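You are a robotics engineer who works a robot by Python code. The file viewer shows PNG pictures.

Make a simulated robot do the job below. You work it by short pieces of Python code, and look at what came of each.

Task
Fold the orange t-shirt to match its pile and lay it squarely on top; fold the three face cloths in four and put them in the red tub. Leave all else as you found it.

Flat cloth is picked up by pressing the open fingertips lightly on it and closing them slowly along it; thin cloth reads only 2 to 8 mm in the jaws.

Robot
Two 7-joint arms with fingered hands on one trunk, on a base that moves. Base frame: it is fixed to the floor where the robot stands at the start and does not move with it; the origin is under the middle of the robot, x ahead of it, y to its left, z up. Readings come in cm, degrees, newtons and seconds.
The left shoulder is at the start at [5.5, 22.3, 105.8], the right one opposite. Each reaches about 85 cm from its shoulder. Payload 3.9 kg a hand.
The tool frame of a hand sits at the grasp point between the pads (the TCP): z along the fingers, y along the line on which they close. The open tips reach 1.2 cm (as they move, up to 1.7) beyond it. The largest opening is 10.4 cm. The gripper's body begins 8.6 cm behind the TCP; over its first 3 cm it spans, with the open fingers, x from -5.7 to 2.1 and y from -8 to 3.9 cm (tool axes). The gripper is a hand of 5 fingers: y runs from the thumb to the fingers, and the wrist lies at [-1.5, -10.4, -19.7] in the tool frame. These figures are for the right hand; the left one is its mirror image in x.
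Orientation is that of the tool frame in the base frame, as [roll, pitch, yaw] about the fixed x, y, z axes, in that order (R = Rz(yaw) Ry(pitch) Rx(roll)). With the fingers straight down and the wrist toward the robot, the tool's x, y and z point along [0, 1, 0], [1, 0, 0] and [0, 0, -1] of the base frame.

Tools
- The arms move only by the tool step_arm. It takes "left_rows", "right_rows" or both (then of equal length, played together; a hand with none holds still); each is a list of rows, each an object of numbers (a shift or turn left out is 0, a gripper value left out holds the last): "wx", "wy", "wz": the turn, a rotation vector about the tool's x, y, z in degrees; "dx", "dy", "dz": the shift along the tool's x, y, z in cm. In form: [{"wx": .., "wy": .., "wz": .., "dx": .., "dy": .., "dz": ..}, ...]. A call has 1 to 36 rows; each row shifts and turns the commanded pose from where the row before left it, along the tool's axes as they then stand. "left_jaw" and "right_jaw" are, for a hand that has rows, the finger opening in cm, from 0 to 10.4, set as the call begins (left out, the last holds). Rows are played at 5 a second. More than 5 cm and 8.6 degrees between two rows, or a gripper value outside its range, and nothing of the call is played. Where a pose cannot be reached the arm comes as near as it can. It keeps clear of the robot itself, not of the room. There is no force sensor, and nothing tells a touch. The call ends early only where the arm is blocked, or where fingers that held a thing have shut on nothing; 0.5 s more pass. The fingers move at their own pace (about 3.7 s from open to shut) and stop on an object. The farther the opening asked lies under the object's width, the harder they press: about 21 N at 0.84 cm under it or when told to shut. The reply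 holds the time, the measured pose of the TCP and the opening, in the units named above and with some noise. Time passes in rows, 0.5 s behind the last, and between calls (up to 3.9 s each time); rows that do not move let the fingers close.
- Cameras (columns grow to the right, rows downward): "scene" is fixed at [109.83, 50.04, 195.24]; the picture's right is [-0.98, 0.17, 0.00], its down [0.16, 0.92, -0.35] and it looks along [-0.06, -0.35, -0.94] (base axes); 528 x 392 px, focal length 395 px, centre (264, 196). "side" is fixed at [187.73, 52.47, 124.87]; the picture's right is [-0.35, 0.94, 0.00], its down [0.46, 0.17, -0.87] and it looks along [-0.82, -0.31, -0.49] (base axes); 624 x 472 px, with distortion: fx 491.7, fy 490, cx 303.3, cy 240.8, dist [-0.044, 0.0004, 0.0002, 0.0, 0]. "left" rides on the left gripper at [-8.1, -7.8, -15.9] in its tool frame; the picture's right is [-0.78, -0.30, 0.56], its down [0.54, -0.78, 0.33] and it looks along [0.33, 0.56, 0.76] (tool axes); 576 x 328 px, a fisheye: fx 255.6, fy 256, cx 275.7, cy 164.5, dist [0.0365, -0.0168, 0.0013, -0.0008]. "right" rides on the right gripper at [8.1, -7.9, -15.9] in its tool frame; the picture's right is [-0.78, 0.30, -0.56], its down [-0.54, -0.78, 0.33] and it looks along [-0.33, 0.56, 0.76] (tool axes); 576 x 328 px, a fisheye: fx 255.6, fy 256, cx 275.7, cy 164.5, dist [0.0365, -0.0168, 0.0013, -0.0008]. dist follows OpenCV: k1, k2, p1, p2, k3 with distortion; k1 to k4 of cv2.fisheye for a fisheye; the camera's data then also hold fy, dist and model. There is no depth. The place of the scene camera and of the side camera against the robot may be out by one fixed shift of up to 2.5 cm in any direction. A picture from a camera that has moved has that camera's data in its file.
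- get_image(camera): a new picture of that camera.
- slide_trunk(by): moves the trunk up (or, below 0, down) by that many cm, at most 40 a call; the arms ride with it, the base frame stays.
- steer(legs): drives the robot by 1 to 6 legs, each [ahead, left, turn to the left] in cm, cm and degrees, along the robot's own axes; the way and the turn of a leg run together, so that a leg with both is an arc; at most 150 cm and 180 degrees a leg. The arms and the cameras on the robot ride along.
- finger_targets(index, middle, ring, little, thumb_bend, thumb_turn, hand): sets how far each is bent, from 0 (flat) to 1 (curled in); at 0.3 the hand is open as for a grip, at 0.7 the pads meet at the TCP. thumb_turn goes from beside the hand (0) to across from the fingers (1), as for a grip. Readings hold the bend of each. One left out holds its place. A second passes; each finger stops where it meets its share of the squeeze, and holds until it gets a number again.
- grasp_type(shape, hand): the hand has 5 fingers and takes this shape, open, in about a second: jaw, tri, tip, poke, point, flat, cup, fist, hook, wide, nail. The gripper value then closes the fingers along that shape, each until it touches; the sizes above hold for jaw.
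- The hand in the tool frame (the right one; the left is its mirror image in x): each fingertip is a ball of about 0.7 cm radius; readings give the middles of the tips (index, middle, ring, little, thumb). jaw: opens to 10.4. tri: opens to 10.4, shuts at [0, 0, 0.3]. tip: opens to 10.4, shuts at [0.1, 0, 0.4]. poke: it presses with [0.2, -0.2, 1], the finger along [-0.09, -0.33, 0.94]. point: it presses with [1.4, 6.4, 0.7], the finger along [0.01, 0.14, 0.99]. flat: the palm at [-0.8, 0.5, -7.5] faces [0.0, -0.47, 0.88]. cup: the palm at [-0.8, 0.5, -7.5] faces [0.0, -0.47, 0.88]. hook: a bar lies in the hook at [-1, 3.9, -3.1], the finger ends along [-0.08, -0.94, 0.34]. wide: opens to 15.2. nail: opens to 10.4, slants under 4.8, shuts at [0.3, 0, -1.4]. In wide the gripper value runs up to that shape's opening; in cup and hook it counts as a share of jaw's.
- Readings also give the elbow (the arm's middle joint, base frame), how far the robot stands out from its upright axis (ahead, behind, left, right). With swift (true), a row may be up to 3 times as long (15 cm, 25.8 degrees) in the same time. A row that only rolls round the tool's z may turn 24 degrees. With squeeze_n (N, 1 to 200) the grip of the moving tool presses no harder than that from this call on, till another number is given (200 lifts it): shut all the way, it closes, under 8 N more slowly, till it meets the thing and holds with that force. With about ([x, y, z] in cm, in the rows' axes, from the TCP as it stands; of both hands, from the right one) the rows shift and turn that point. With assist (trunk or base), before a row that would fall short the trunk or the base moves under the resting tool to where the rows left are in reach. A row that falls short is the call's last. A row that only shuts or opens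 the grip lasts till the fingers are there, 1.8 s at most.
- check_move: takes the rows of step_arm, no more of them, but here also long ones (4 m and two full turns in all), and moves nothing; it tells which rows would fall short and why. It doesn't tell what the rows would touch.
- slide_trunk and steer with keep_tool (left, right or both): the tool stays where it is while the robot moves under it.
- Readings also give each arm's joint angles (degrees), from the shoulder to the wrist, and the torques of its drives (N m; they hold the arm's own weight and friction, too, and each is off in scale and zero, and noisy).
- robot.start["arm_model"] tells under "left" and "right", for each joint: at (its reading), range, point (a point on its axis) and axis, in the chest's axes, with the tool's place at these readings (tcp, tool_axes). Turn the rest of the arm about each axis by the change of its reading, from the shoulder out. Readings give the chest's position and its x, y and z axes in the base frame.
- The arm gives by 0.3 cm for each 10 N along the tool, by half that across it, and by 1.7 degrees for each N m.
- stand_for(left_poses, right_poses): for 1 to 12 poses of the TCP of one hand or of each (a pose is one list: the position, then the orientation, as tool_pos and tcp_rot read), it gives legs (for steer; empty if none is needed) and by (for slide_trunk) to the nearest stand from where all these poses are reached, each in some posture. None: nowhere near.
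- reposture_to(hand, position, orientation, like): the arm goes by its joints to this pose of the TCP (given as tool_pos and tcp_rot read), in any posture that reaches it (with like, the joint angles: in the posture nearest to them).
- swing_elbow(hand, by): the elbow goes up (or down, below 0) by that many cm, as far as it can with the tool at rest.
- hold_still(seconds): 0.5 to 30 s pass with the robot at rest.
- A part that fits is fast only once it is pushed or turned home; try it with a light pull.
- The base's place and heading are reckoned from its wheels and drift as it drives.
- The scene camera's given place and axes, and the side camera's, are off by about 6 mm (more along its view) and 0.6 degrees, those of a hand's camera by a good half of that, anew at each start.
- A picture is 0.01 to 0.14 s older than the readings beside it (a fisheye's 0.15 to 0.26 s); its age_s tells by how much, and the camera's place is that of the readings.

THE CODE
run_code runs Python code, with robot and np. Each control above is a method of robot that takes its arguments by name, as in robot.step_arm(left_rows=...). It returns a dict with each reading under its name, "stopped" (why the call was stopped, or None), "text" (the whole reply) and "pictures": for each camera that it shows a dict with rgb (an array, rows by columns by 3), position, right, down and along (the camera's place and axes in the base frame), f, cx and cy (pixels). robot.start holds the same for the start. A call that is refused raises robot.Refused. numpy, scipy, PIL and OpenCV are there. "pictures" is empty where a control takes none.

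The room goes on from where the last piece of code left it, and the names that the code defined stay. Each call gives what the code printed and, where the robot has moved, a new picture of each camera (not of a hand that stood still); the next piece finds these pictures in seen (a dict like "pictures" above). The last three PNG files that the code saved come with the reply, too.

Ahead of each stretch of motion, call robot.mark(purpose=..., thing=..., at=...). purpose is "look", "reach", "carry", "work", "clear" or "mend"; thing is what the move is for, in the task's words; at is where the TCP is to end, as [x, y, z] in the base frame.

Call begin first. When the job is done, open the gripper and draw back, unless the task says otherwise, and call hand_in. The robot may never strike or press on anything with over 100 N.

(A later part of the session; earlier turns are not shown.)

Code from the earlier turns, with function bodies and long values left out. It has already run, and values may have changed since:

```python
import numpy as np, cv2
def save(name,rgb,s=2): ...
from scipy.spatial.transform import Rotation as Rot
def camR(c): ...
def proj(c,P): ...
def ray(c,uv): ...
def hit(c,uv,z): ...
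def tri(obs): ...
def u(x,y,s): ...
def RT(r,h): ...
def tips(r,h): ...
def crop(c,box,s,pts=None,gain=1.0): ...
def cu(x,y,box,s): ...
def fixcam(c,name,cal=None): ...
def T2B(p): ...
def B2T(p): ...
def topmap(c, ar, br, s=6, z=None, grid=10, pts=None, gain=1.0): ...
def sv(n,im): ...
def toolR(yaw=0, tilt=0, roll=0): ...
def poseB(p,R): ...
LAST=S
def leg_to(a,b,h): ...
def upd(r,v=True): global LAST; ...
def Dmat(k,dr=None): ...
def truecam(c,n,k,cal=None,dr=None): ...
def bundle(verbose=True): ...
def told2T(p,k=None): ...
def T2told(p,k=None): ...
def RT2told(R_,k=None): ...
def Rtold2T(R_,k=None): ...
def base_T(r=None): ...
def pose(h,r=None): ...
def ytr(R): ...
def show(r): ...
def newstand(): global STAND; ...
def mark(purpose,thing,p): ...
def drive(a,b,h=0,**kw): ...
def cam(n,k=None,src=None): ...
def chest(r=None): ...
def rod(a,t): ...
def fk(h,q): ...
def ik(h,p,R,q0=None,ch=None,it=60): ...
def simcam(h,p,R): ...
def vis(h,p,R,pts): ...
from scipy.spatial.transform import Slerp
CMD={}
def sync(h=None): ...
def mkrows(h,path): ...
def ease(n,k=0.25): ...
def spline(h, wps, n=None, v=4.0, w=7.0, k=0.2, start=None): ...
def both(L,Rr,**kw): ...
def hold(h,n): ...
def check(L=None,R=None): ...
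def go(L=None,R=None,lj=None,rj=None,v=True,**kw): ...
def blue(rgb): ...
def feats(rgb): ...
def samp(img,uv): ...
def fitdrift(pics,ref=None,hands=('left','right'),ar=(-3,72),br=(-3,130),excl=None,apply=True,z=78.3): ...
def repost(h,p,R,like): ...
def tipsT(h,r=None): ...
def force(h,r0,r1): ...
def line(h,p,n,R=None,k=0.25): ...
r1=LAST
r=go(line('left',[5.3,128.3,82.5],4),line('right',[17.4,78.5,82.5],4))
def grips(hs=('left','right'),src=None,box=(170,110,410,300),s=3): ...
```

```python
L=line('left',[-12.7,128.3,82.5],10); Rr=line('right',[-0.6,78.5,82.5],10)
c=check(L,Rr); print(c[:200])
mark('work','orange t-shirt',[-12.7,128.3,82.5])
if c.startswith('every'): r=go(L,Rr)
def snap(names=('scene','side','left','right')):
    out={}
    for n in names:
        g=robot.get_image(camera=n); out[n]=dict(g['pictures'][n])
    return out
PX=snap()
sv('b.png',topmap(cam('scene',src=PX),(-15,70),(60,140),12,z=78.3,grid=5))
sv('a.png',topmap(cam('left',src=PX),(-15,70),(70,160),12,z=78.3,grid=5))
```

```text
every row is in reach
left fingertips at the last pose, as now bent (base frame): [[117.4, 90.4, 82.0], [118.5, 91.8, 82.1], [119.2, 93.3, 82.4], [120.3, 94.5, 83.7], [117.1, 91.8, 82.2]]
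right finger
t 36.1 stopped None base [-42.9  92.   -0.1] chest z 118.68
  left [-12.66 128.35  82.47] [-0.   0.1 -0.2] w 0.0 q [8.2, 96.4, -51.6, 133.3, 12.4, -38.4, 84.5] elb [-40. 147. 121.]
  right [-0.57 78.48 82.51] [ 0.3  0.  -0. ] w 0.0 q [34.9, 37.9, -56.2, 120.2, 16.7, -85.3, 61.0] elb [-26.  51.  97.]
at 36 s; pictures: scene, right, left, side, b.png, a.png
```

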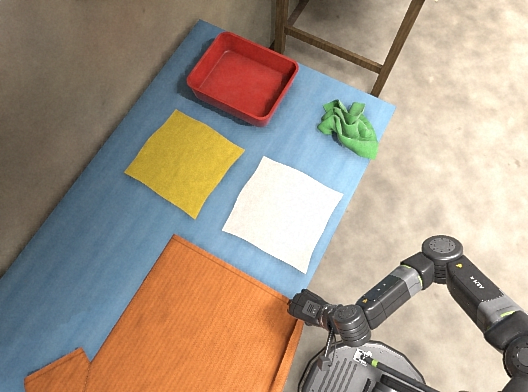

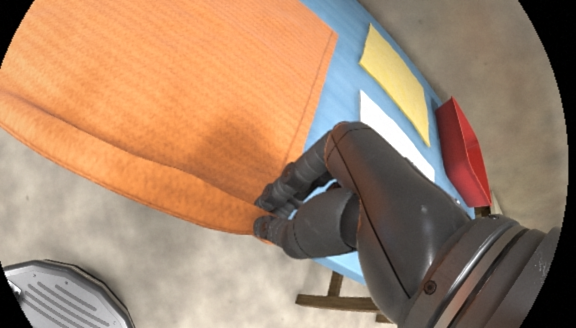

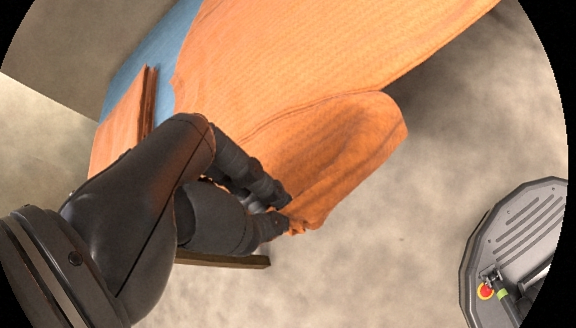

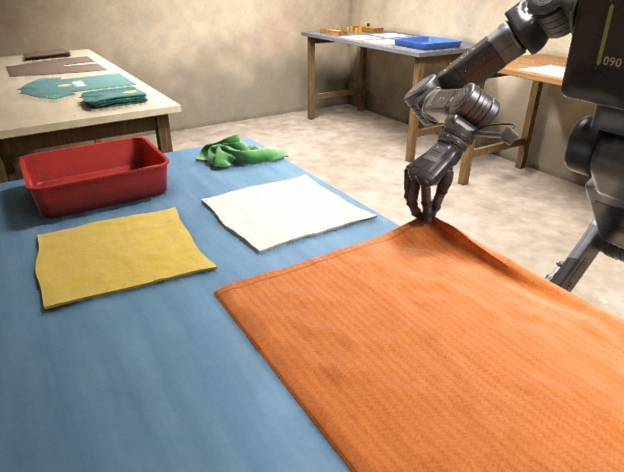

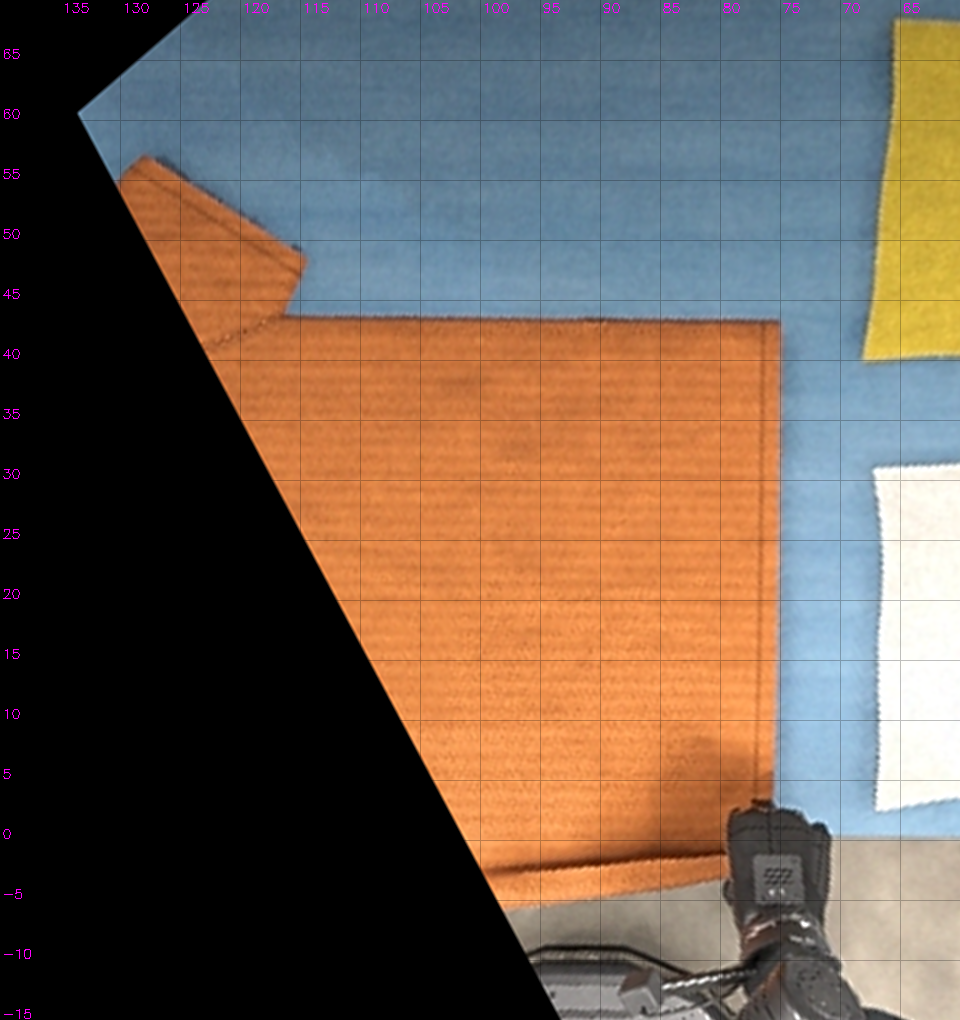

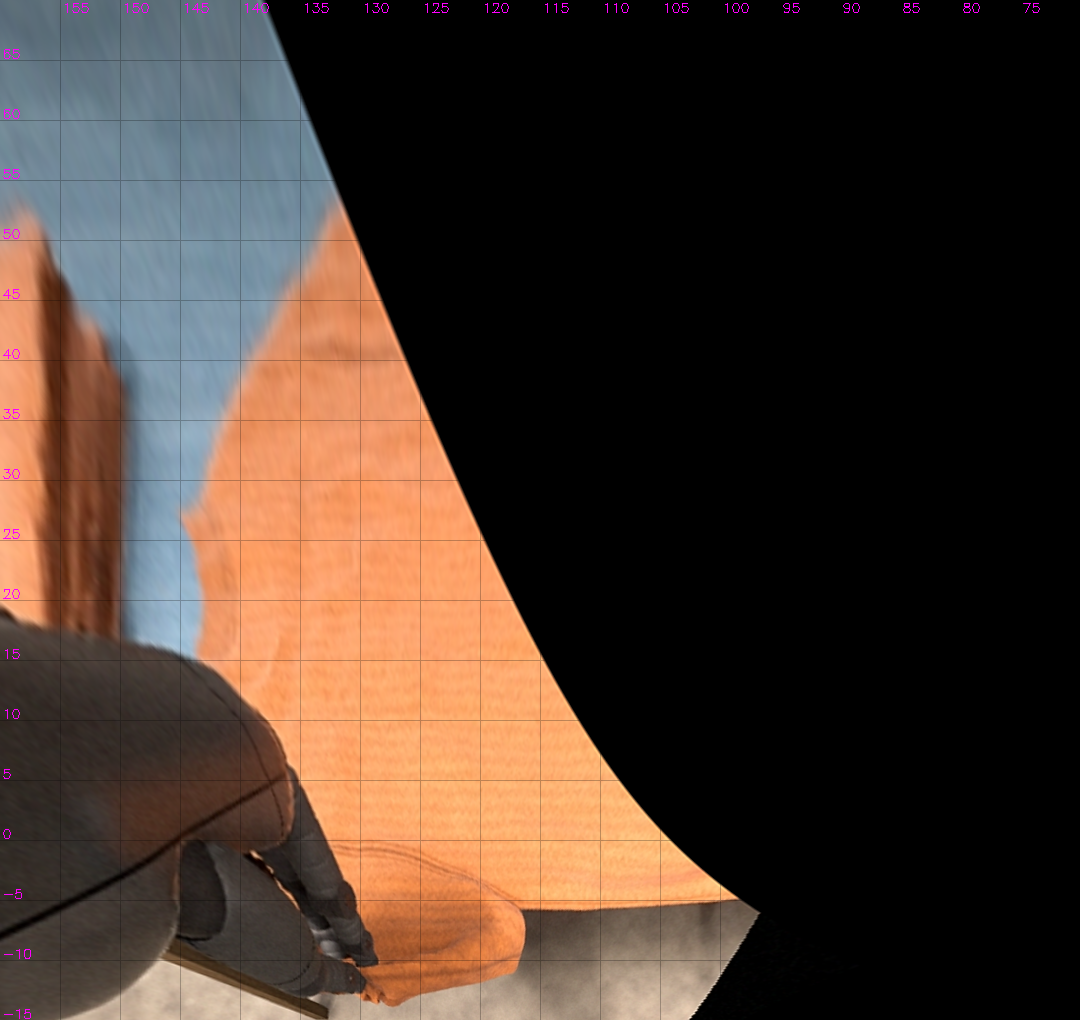

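```python
def arc(h,end,H,n,Rend=None,mid=None):
    p0,R0=CMD[h]; end=np.asarray(end,float); Rend=R0 if Rend is None else Rend
    sl=Slerp([0,1],Rot.from_matrix([R0,Rend])); out=[]
    for t in ease(n,0.25):
        t=min(t,1); s=(1-np.cos(np.pi*t))/2; s=0.8*s+0.2*t
        p=p0+(end-p0)*s; p[2]=p0[2]+(end[2]-p0[2])*s+(H-(p0[2]+end[2])/2)*np.sin(np.pi*t)
        out.append((p,sl(t).as_matrix()))
    return out
L=arc('left',[21.4,128.0,80.9],93.5,18,toolR(0,-10)); Rr=arc('right',[9.3,78.3,80.9],85.3,18,toolR(0,-22))
c=check(L,Rr); print(c[:200])
mark('work','orange t-shirt',[21.4,128,80.9])
if c.startswith('every'): r=go(L,Rr)
PX=snap()
sv('b.png',topmap(cam('scene',src=PX),(-10,60),(60,140),12,z=78.8,grid=5))
sv('a.png',topmap(cam('left',src=PX),(-10,60),(70,160),12,z=78.8,grid=5))
```

```text
every row is in reach
left fingertips at the last pose, as now bent (base frame): [[143.6, 68.8, 80.3], [144.8, 70.3, 80.4], [145.6, 71.7, 80.7], [146.8, 72.8, 82.0], [143.4, 70.1, 80.7]]
right finger
t 41.2 stopped None base [-42.9  92.   -0.1] chest z 118.74
  left [ 21.38 128.05  80.83] [ -0. -10.   0.] w 0.0 q [57.7, 30.0, -39.2, 46.0, 46.3, -62.7, 3.1] elb [-16. 129. 104.]
  right [ 9.38 78.29 80.82] [  0.  -22.   -0.3] w 0.0 q [51.2, 22.8, -52.0, 79.9, 39.9, -87.8, 39.9] elb [-17.  58. 100.]
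at 41 s; pictures: scene, right, left, side, b.png, a.png
```

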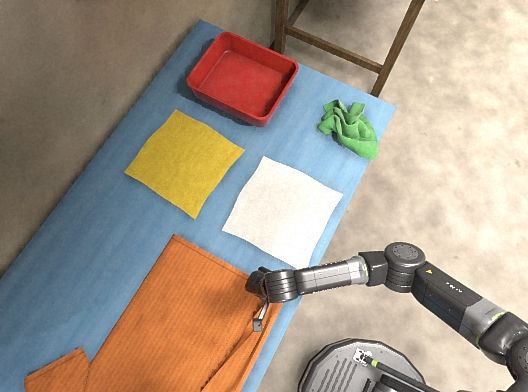

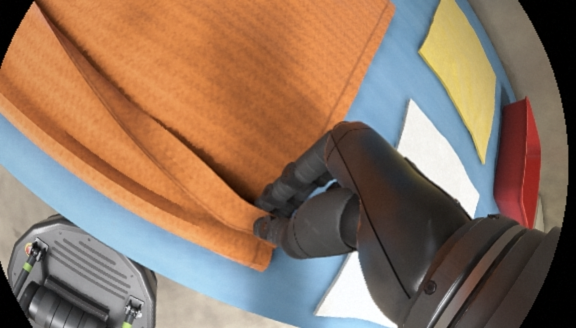

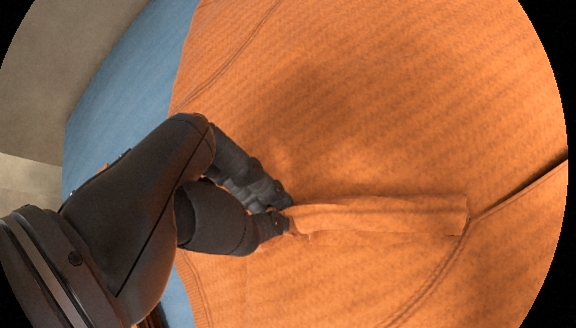

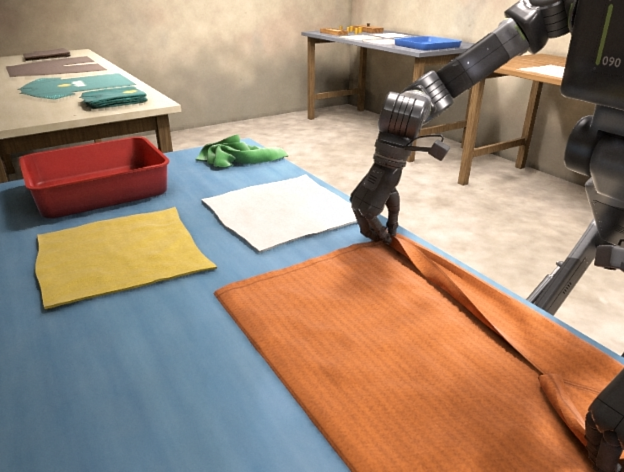

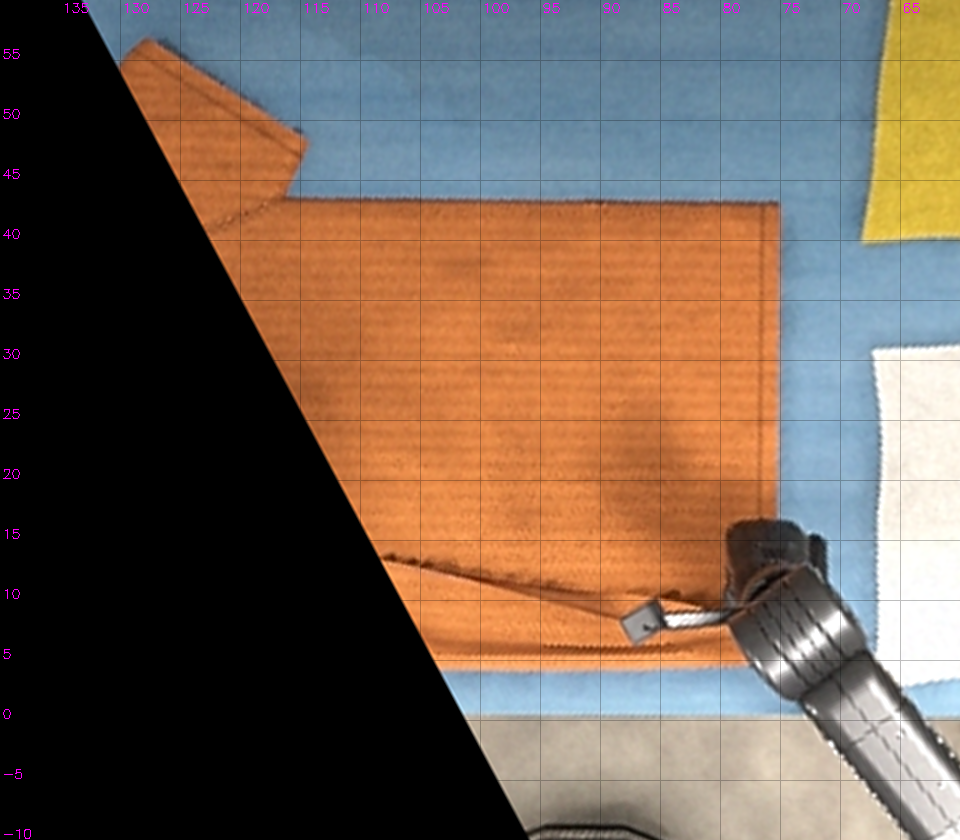

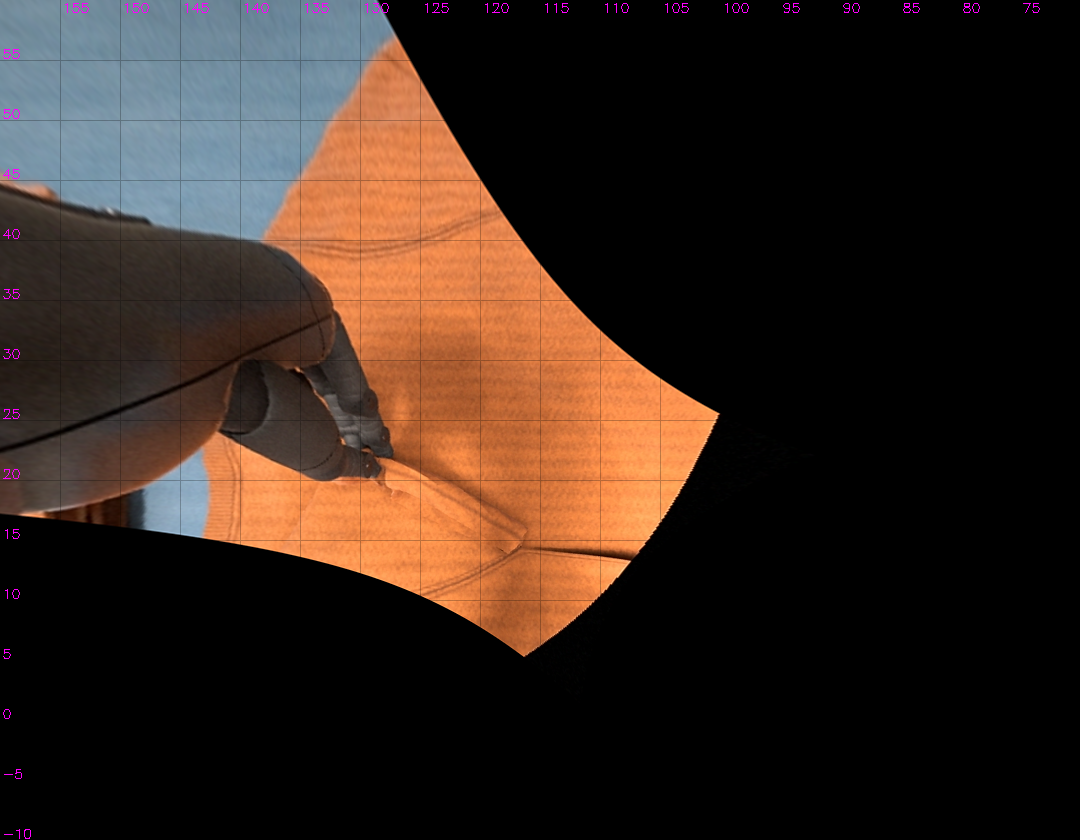

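```python
mark('clear','orange t-shirt',[24,128,88])
r=go(line('left',[22.3,128.0,80.9],1),line('right',[9.9,78.3,80.9],1),v=False)
def rel(h,offs,Rend=None):
    p0,R0=CMD[h]; n=len(offs); sl=Slerp([0,1],Rot.from_matrix([R0,R0 if Rend is None else Rend]))
    return [(p0+np.array(o,float),sl(max(0,(i+1-n/2)/(n/2))).as_matrix()) for i,o in enumerate(offs)]
offs=[[0,0,0],[.2,0,.1],[.5,0,.3],[.8,0,.5],[1.2,0,.8],[1.6,0,1.3],[2.0,0,2.2],[2.4,0,3.6],[2.6,0,5.4],[2.6,0,7.4],[2.6,0,9]]
r=go(rel('left',offs,toolR()),rel('right',offs,toolR()),4.5,4.5)
PX=snap()
sv('b.png',topmap(cam('scene',src=PX),(-10,60),(60,140),12,z=78.8,grid=5))
sv('a.png',np.hstack([topmap(cam('left',src=PX),(-10,60),(100,160),12,z=78.8,grid=5),topmap(cam('right',src=PX),(-10,60),(65,125),12,z=78.8,grid=5)]))
```

```text
t 46.1 stopped None base [-42.9  92.   -0.1] chest z 118.76
  left [ 24.91 128.14  89.85] [-0.   0.1 -0.1] w 4.32 q [61.7, 33.4, -38.5, 54.2, 45.9, -62.6, 6.6] elb [-16. 131. 106.]
  right [12.47 78.24 89.93] [ 0.2 -0.   0. ] w 4.42 q [52.5, 29.0, -51.1, 98.0, 29.0, -84.2, 47.9] elb [-18.  55. 101.]
at 46 s; pictures: scene, right, left, side, b.png, a.png
```

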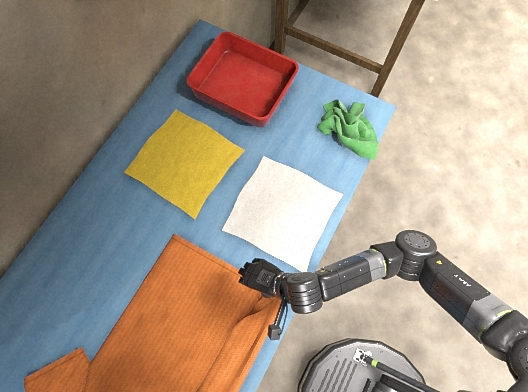

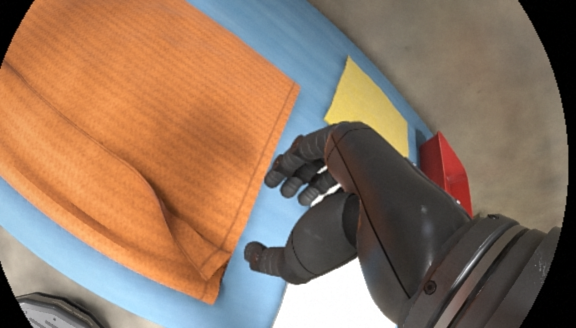

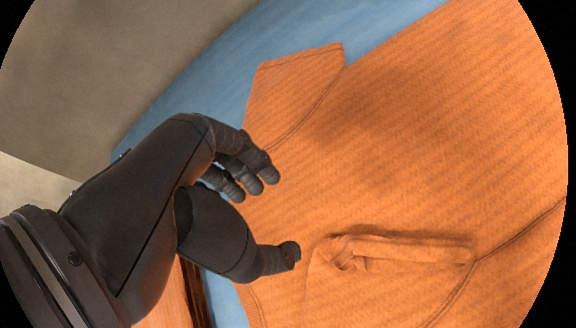

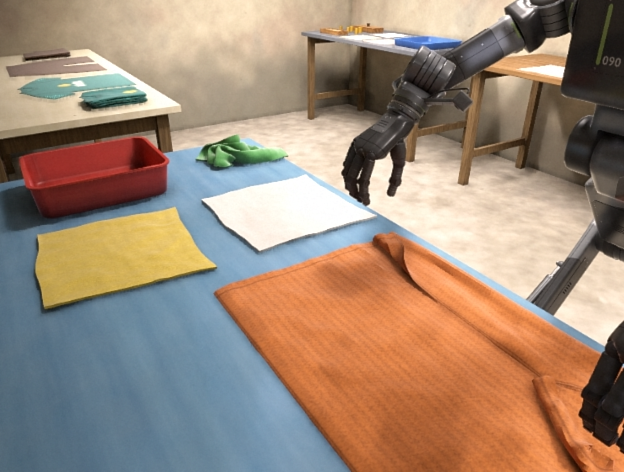

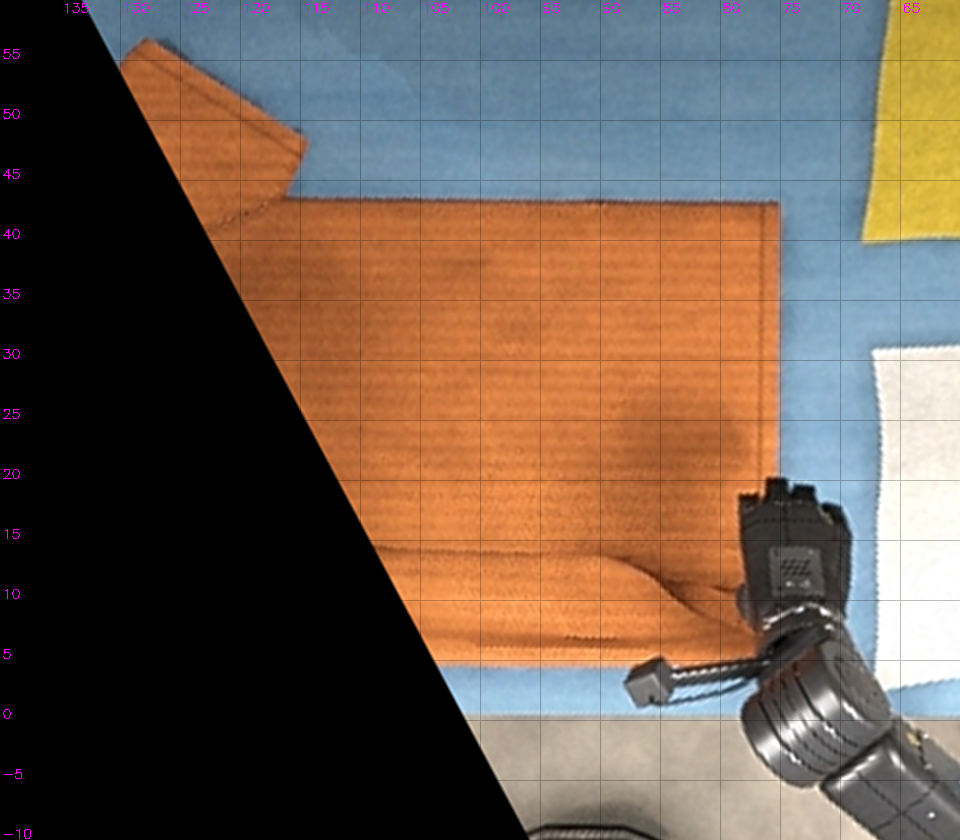

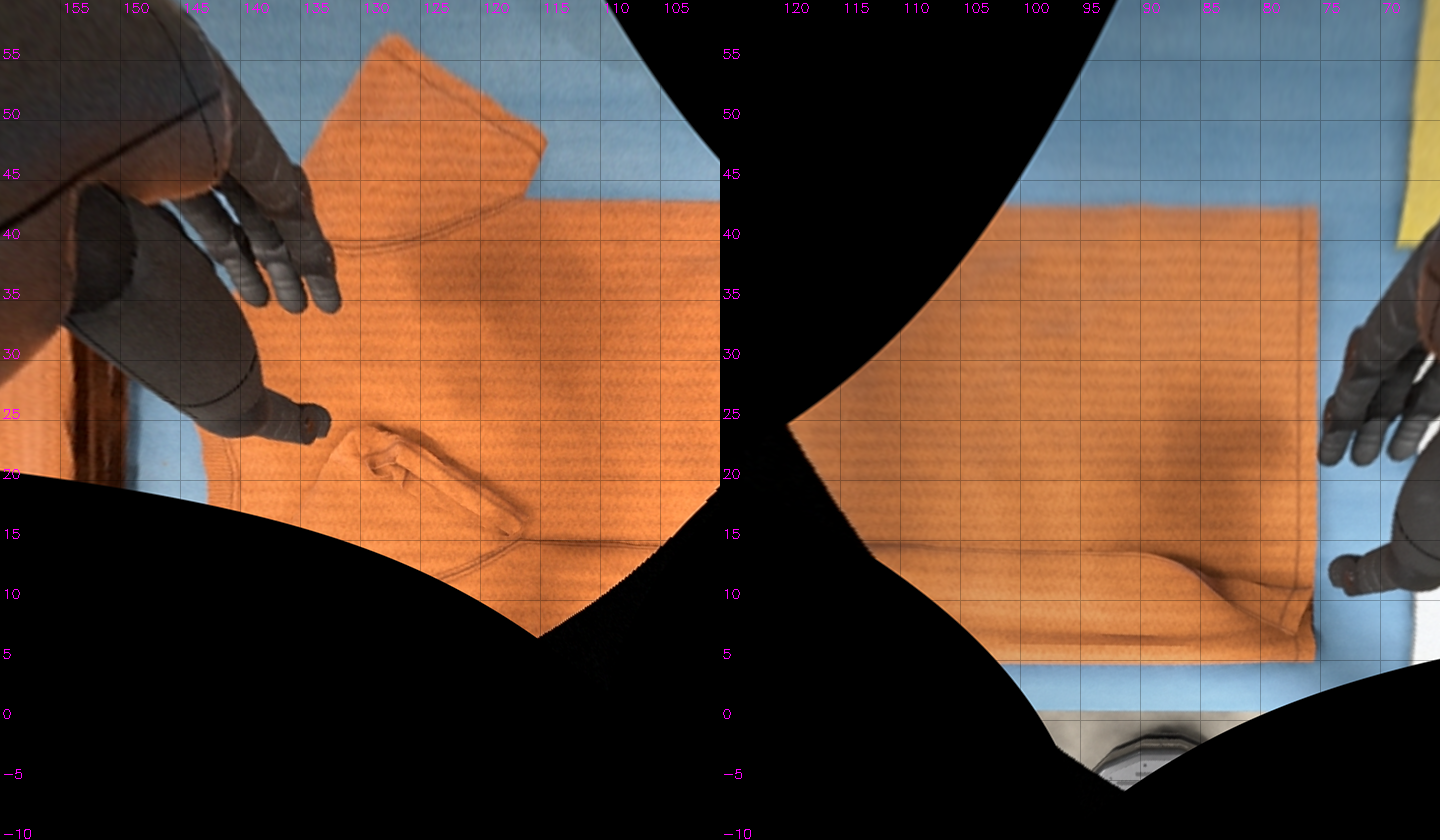

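```python
P7=PX; R7=LAST
sv('a.png',crop(PX['side'],(350,215,624,472),5,None,1.1))
sv('b.png',np.hstack([crop(PX['left'],(270,190,500,328),4,None,1.1)[:552],crop(PX['right'],(100,170,260,308),4,None,1.1)]))
cs=cam('side',src=PX); cr=cam('right',src=PX); cl=cam('left',src=PX)
```

```text
at 46 s; pictures: a.png, b.png
```

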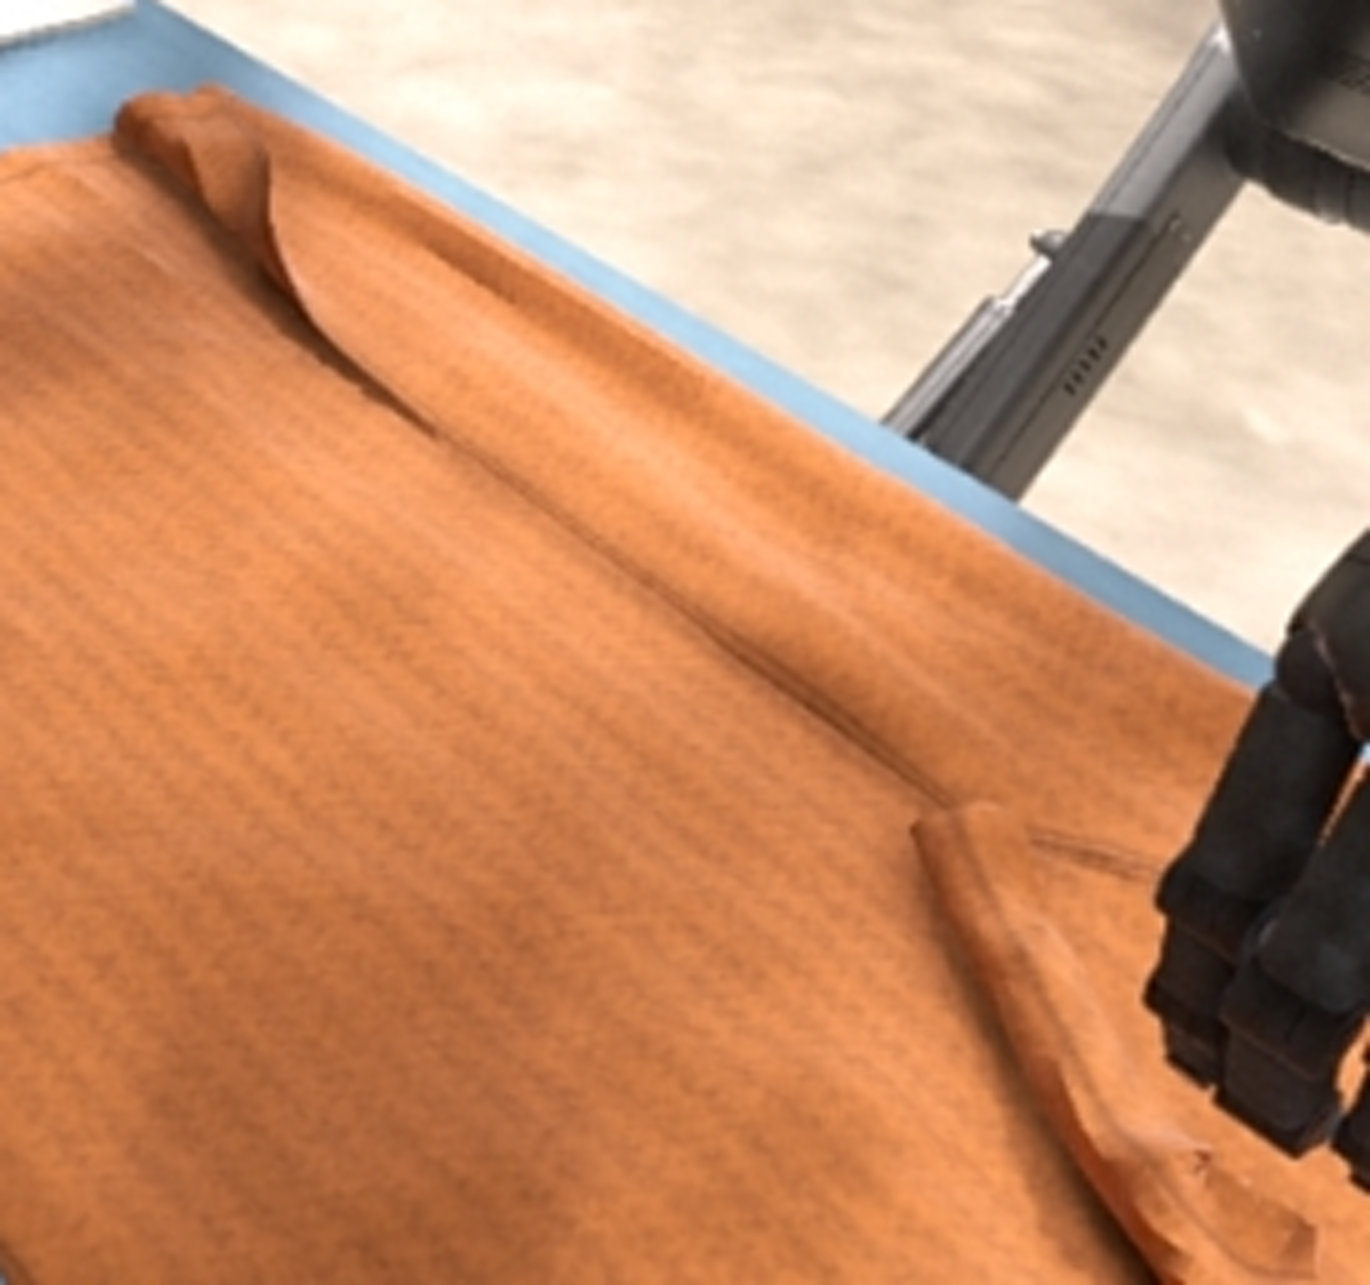

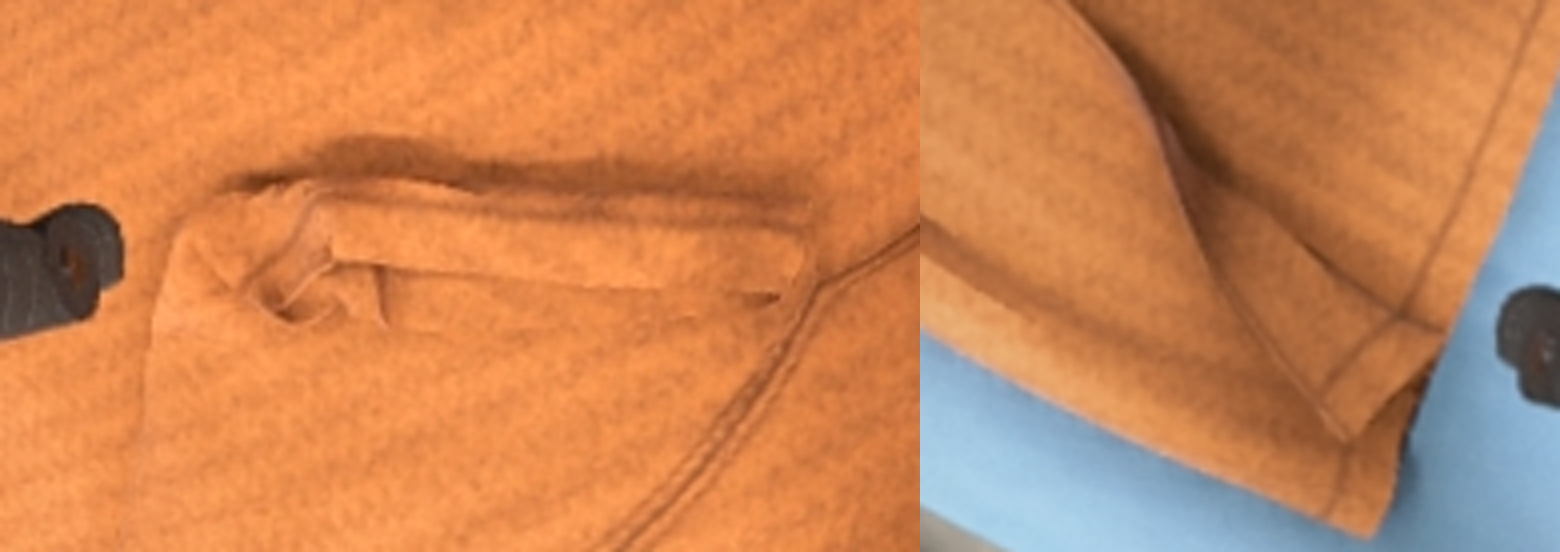

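```python
sync()
Rl=toolR(-32,4); Rq=toolR(-8,4)
pl=np.array([16.6,125.0,79.4]); pr=np.array([6.7,78.6,79.45])
L,Rr=both([(pl+[1,0,3.5],Rl),(pl,Rl)],[(pr+[.8,0,3.5],Rq),(pr,Rq)],v=2.0,w=5)
c=check(L,Rr); print(len(L),c[:100])
mark('work','orange t-shirt',pl)
r=go(L,Rr,0.6,0.6)
for h in('left','right'): print(r[h+'_fingertips'],r[h+'_bend'],tipsT(h).round(2).tolist())
```

```text
10 every row is in reach
left fingertips at the last pose, as now bent (base frame): [[138.6, 67.1, 79.
t 48.6 stopped None base [-42.9  92.   -0.1] chest z 118.69
  left [ 16.57 124.98  79.53] [-31.7   3.9  -0. ] w 0.62 q [42.0, 40.2, -33.9, 65.3, 70.3, -53.2, -31.5] elb [-23. 134. 100.]
  right [ 6.75 78.68 79.65] [-8.1  4.4  0.1] w 0.55 q [37.6, 30.4, -57.3, 104.0, 8.9, -79.8, 65.3] elb [-23.  54.  96.]
[[-0.64, 1.02, 0.41], [1.14, 1.0, 0.45], [2.84, 1.1, -0.07], [4.17, 1.27, -1.13], [0.05, -1.12, 0.36]] [0.67, 0.68, 0.67, 0.67, 0.67, 1.0] [[17.12, 123.88, 79.19], [18.04, 125.4, 79.15], [18.99, 126.82, 79.67], [19.77, 127.9, 80.74], [15.66, 125.59, 79.09]]
[[0.53, 1.0, 0.49], [-1.02, 1.01, 0.38], [-2.66, 1.08, 0.06], [-4.26, 1.23, -1.19], [0.03, -0.96, 0.26]] [0.68, 0.68, 0.67, 0.68, 0.68, 1.0] [[7.85, 79.06, 79.24], [7.63, 77.52, 79.35], [7.45, 75.89, 79.67], [7.27, 74.3, 80.92], [5.83, 78.84, 79.32]]
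at 49 s; pictures: scene, right, left, side
```

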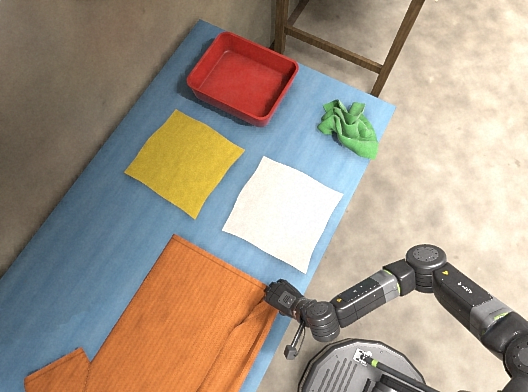

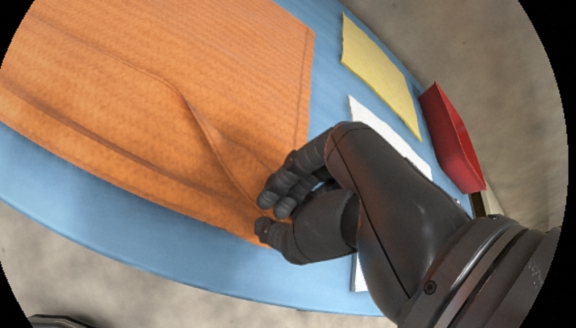

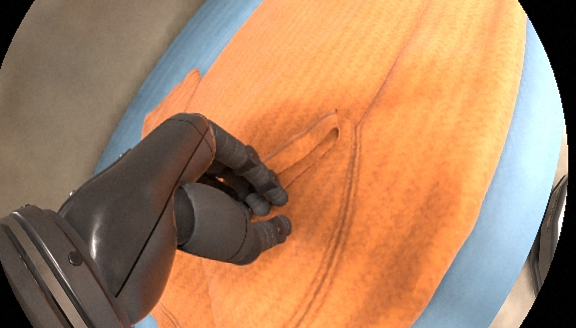

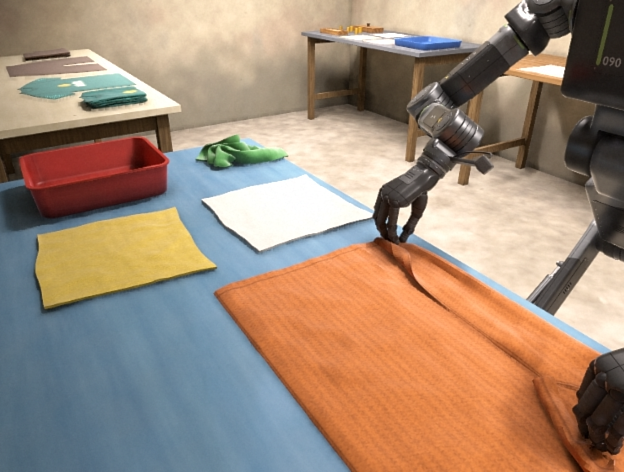

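```python
for h in('left','right'):
    r=upd(robot.finger_targets(index=0.15,middle=0.15,ring=0.15,little=0.15,hand=h))
    print(r[h+'_fingertips'],r[h+'_bend'],tipsT(h).round(2).tolist())
```

```text
t 50.2 stopped None base [-42.9  92.   -0.1] chest z 118.68
  left [ 16.53 124.97  79.59] [-31.7   4.    0. ] w 4.95 q [41.9, 40.3, -33.8, 65.5, 70.3, -53.1, -31.5] elb [-23. 135. 100.]
  right [ 6.72 78.68 79.65] [-8.1  4.4  0.1] w 0.71 q [37.6, 30.4, -57.3, 104.0, 8.9, -79.8, 65.3] elb [-23.  54.  96.]
[[-0.76, 5.43, 0.39], [1.02, 4.27, 0.9], [2.8, 5.49, 0.24], [4.39, 5.28, -1.68], [-0.02, -0.99, 0.19]] [0.33, 0.41, 0.33, 0.36, 0.68, 1.0] [[20.76, 121.46, 79.58], [20.74, 123.57, 78.99], [22.67, 124.46, 79.73], [23.22, 126.0, 81.63], [15.69, 125.47, 79.33]]
t 51.7 stopped None base [-42.9  92.   -0.1] chest z 118.68
  left [ 16.49 124.94  79.5 ] [-31.7   3.8   0. ] w 7.45 q [42.1, 40.2, -34.0, 65.3, 70.2, -53.3, -31.4] elb [-23. 134. 100.]
  right [ 6.66 78.72 79.71] [-8.   4.6  0. ] w 4.97 q [37.5, 30.4, -57.4, 104.3, 8.6, -79.9, 65.4] elb [-23.  54.  96.]
[[0.56, 5.03, 0.52], [-0.98, 4.15, 0.81], [-2.83, 5.48, 0.14], [-4.4, 5.14, -1.75], [0.1, -1.48, 0.39]] [0.36, 0.41, 0.33, 0.37, 0.67, 1.0] [[11.75, 78.57, 79.6], [10.69, 77.17, 79.24], [11.69, 75.16, 80.01], [10.98, 73.67, 81.87], [5.25, 79.03, 79.2]]
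at 52 s; pictures: scene, right, left, side
```

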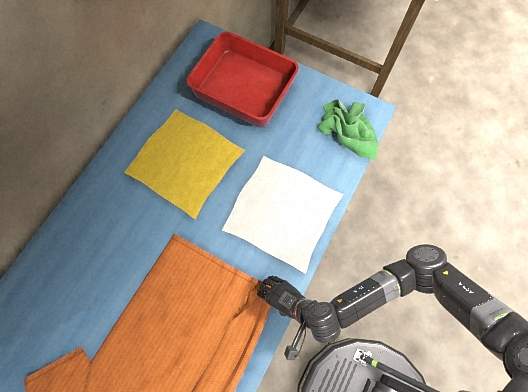

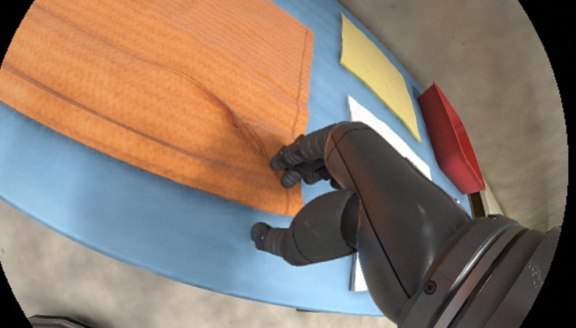

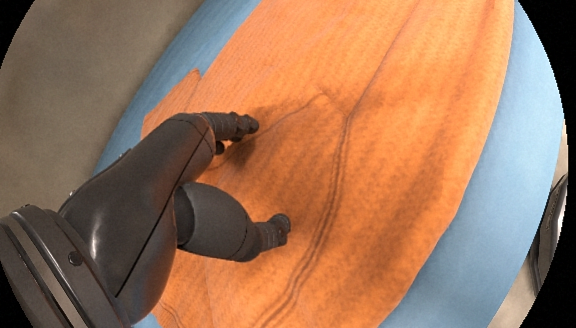

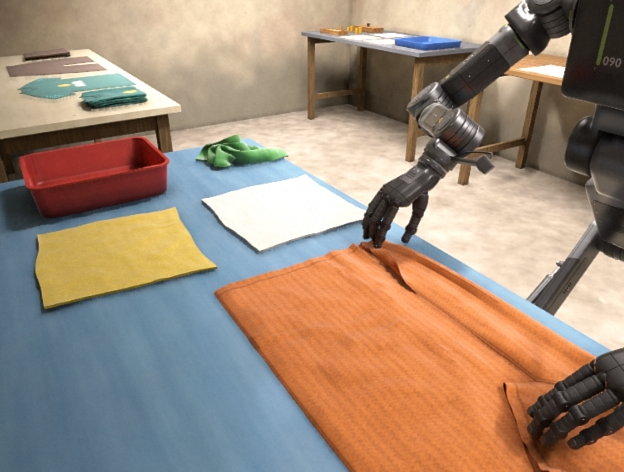

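```python
g=robot.get_image(camera='right'); print(g['t'],g['right_fingertips'],g['left_fingertips'])
PX=snap()
sv('a.png',crop(PX['side'],(300,200,500,340),7,None,1.1))
sv('b.png',topmap(cam('right',src=PX),(-3,35),(68,112),24,z=78.6,grid=5,pts=tipsT('right',g)))
sv('c.png',topmap(cam('scene',src=PX),(-10,60),(60,140),12,z=78.6,grid=5))
```

```text
Traceback (most recent call last):
  File "code34", line 2, in <module>
    g=robot.get_image(camera='right'); print(g['t'],g['right_fingertips'],g['left_fingertips'])
                                             ~^^^^^
KeyError: 't'
at 53 s; pictures: none, as the robot has not moved
```

```python
print(g.keys(),g.get('text'))
PX=snap()
sv('a.png',crop(PX['side'],(300,200,500,340),7,None,1.1))
sv('b.png',topmap(cam('right',src=PX),(-3,35),(68,112),24,z=78.6,grid=5))
sv('c.png',topmap(cam('scene',src=PX),(-10,60),(60,140),12,z=78.6,grid=5))
```

```text
dict_keys(['stopped', 'text', 'taken', 'pictures']) taken
at 53 s; pictures: a.png, b.png, c.png
```

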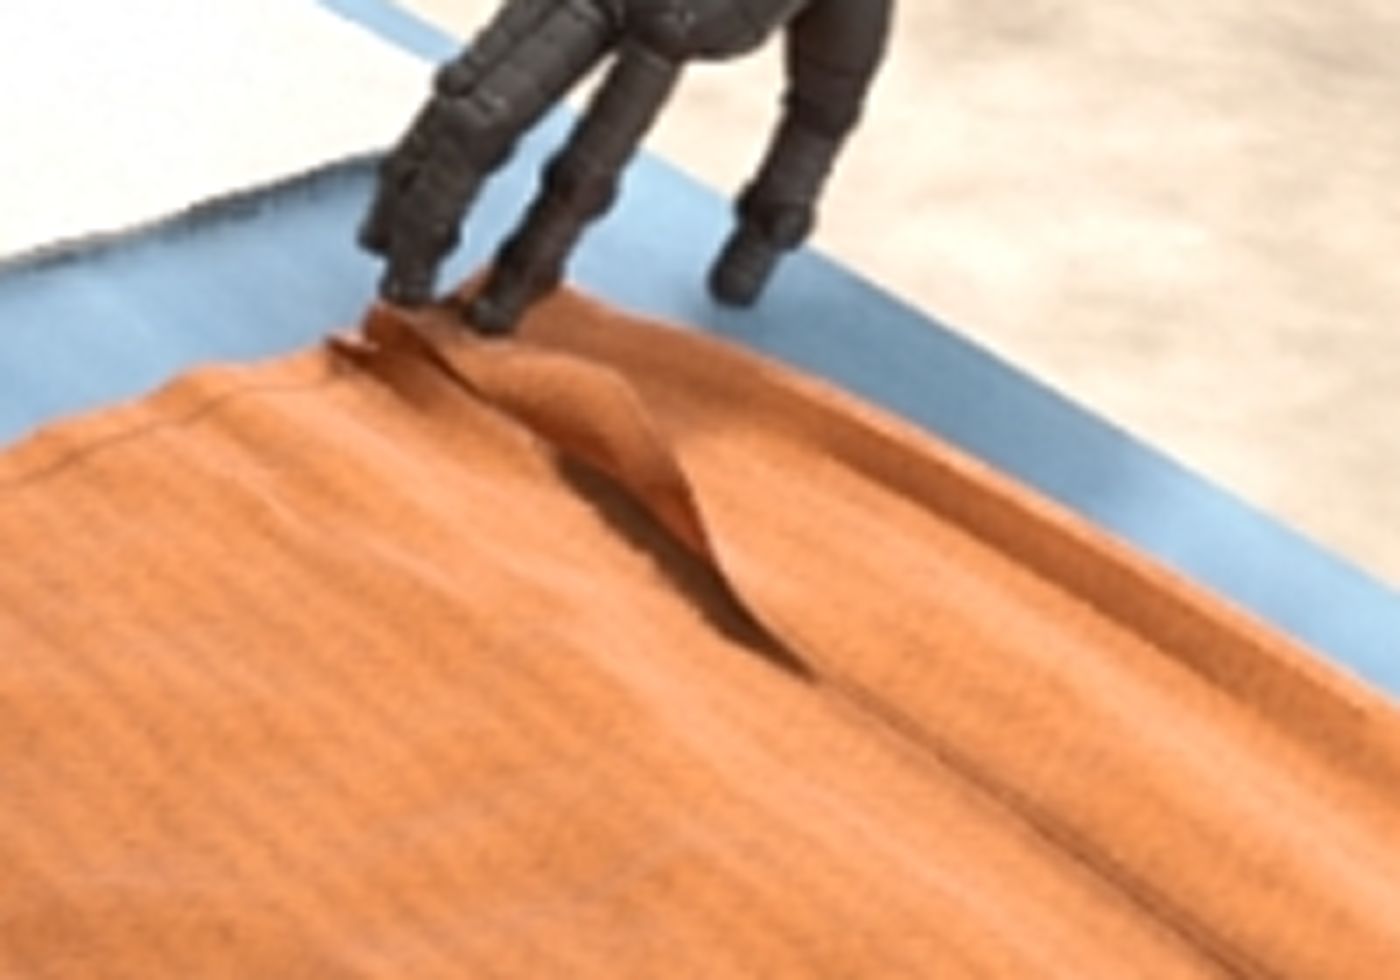

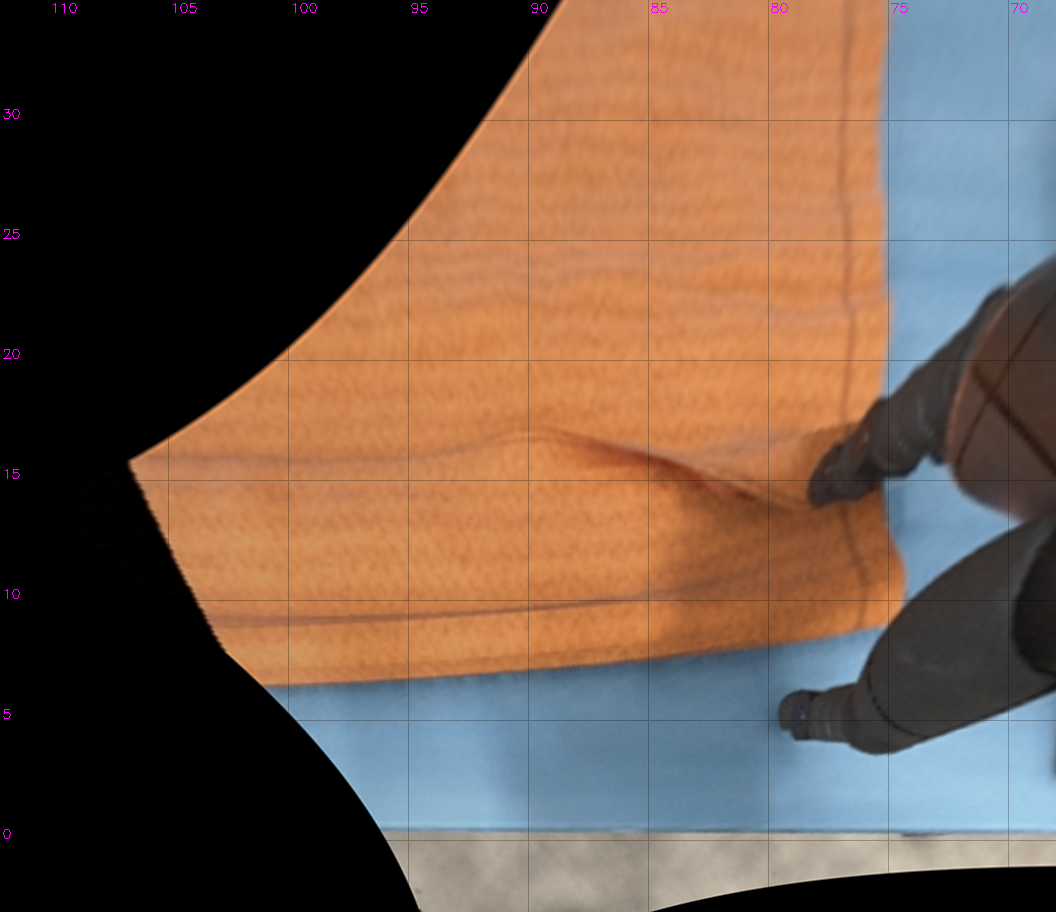

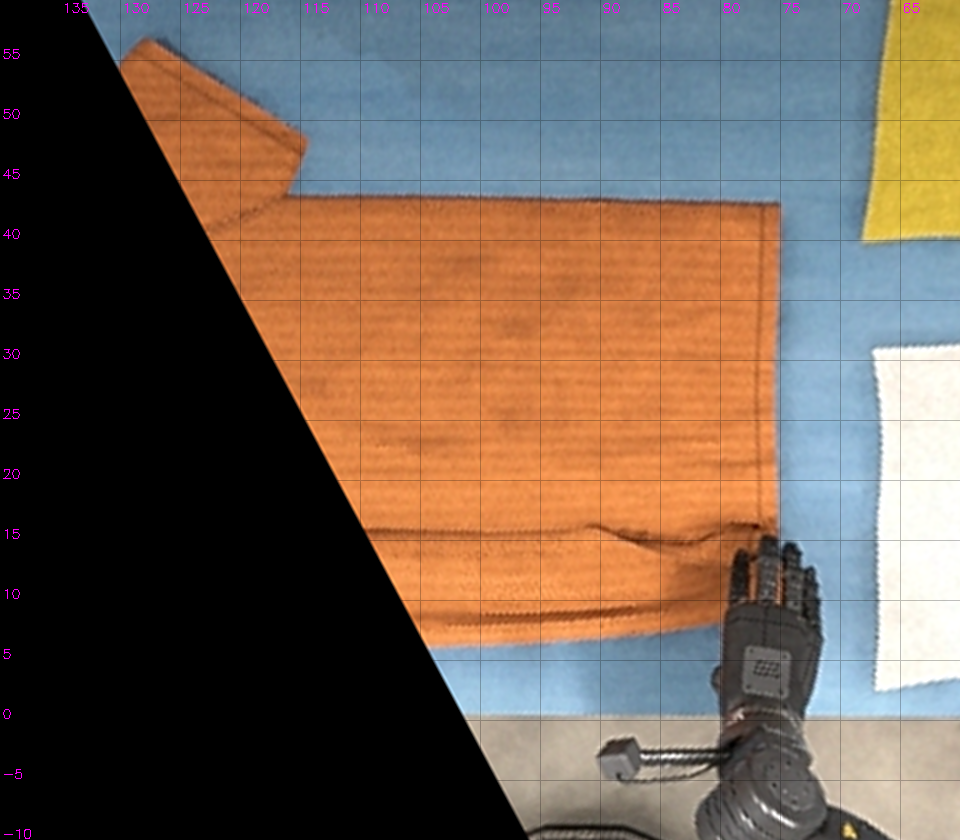

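```python
def tcp_for(ptip,R,off): return np.asarray(ptip,float)-R@np.asarray(off,float)
Rq=toolR(-8,9); th=[0.05,-1.2,0.35]
p1=tcp_for([7.3,78.8,80.9],Rq,th); p2=tcp_for([9.9,78.4,80.6],Rq,th); p3=tcp_for([9.9,78.4,78.95],Rq,th)
Rr=spline('right',[(CMD['right'][0]+[0,0,1.2],toolR(-8,7)),(p1,Rq),(p2,Rq),(p3,Rq)],n=8)
mark('mend','orange t-shirt',p3)
r=go(None,Rr); print(r['right_fingertips'],tipsT('right').round(2).tolist())
```

```text
t 54.9 stopped None base [-42.9  92.   -0.1] chest z 118.69
  left [ 16.5  124.96  79.51] [-31.7   3.8   0. ] w 7.52 q [42.1, 40.2, -34.0, 65.3, 70.2, -53.3, -31.4] elb [-23. 134. 100.]
  right [10.98 78.31 79.8 ] [-8.1  9.   0.1] w 7.94 q [39.3, 28.2, -56.6, 97.1, 5.5, -73.7, 64.1] elb [-22.  56.  96.]
  off right [-0.03  0.12  0.32]
[[0.91, 7.94, -0.74], [-1.1, 8.39, -0.29], [-2.98, 8.13, -0.96], [-4.73, 6.26, -2.34], [-0.04, -1.46, 0.41]] [[18.76, 78.13, 81.77], [18.99, 76.07, 81.4], [18.37, 74.25, 82.01], [16.08, 72.81, 83.08], [9.61, 78.46, 79.17]]
at 55 s; pictures: scene, right, side
```

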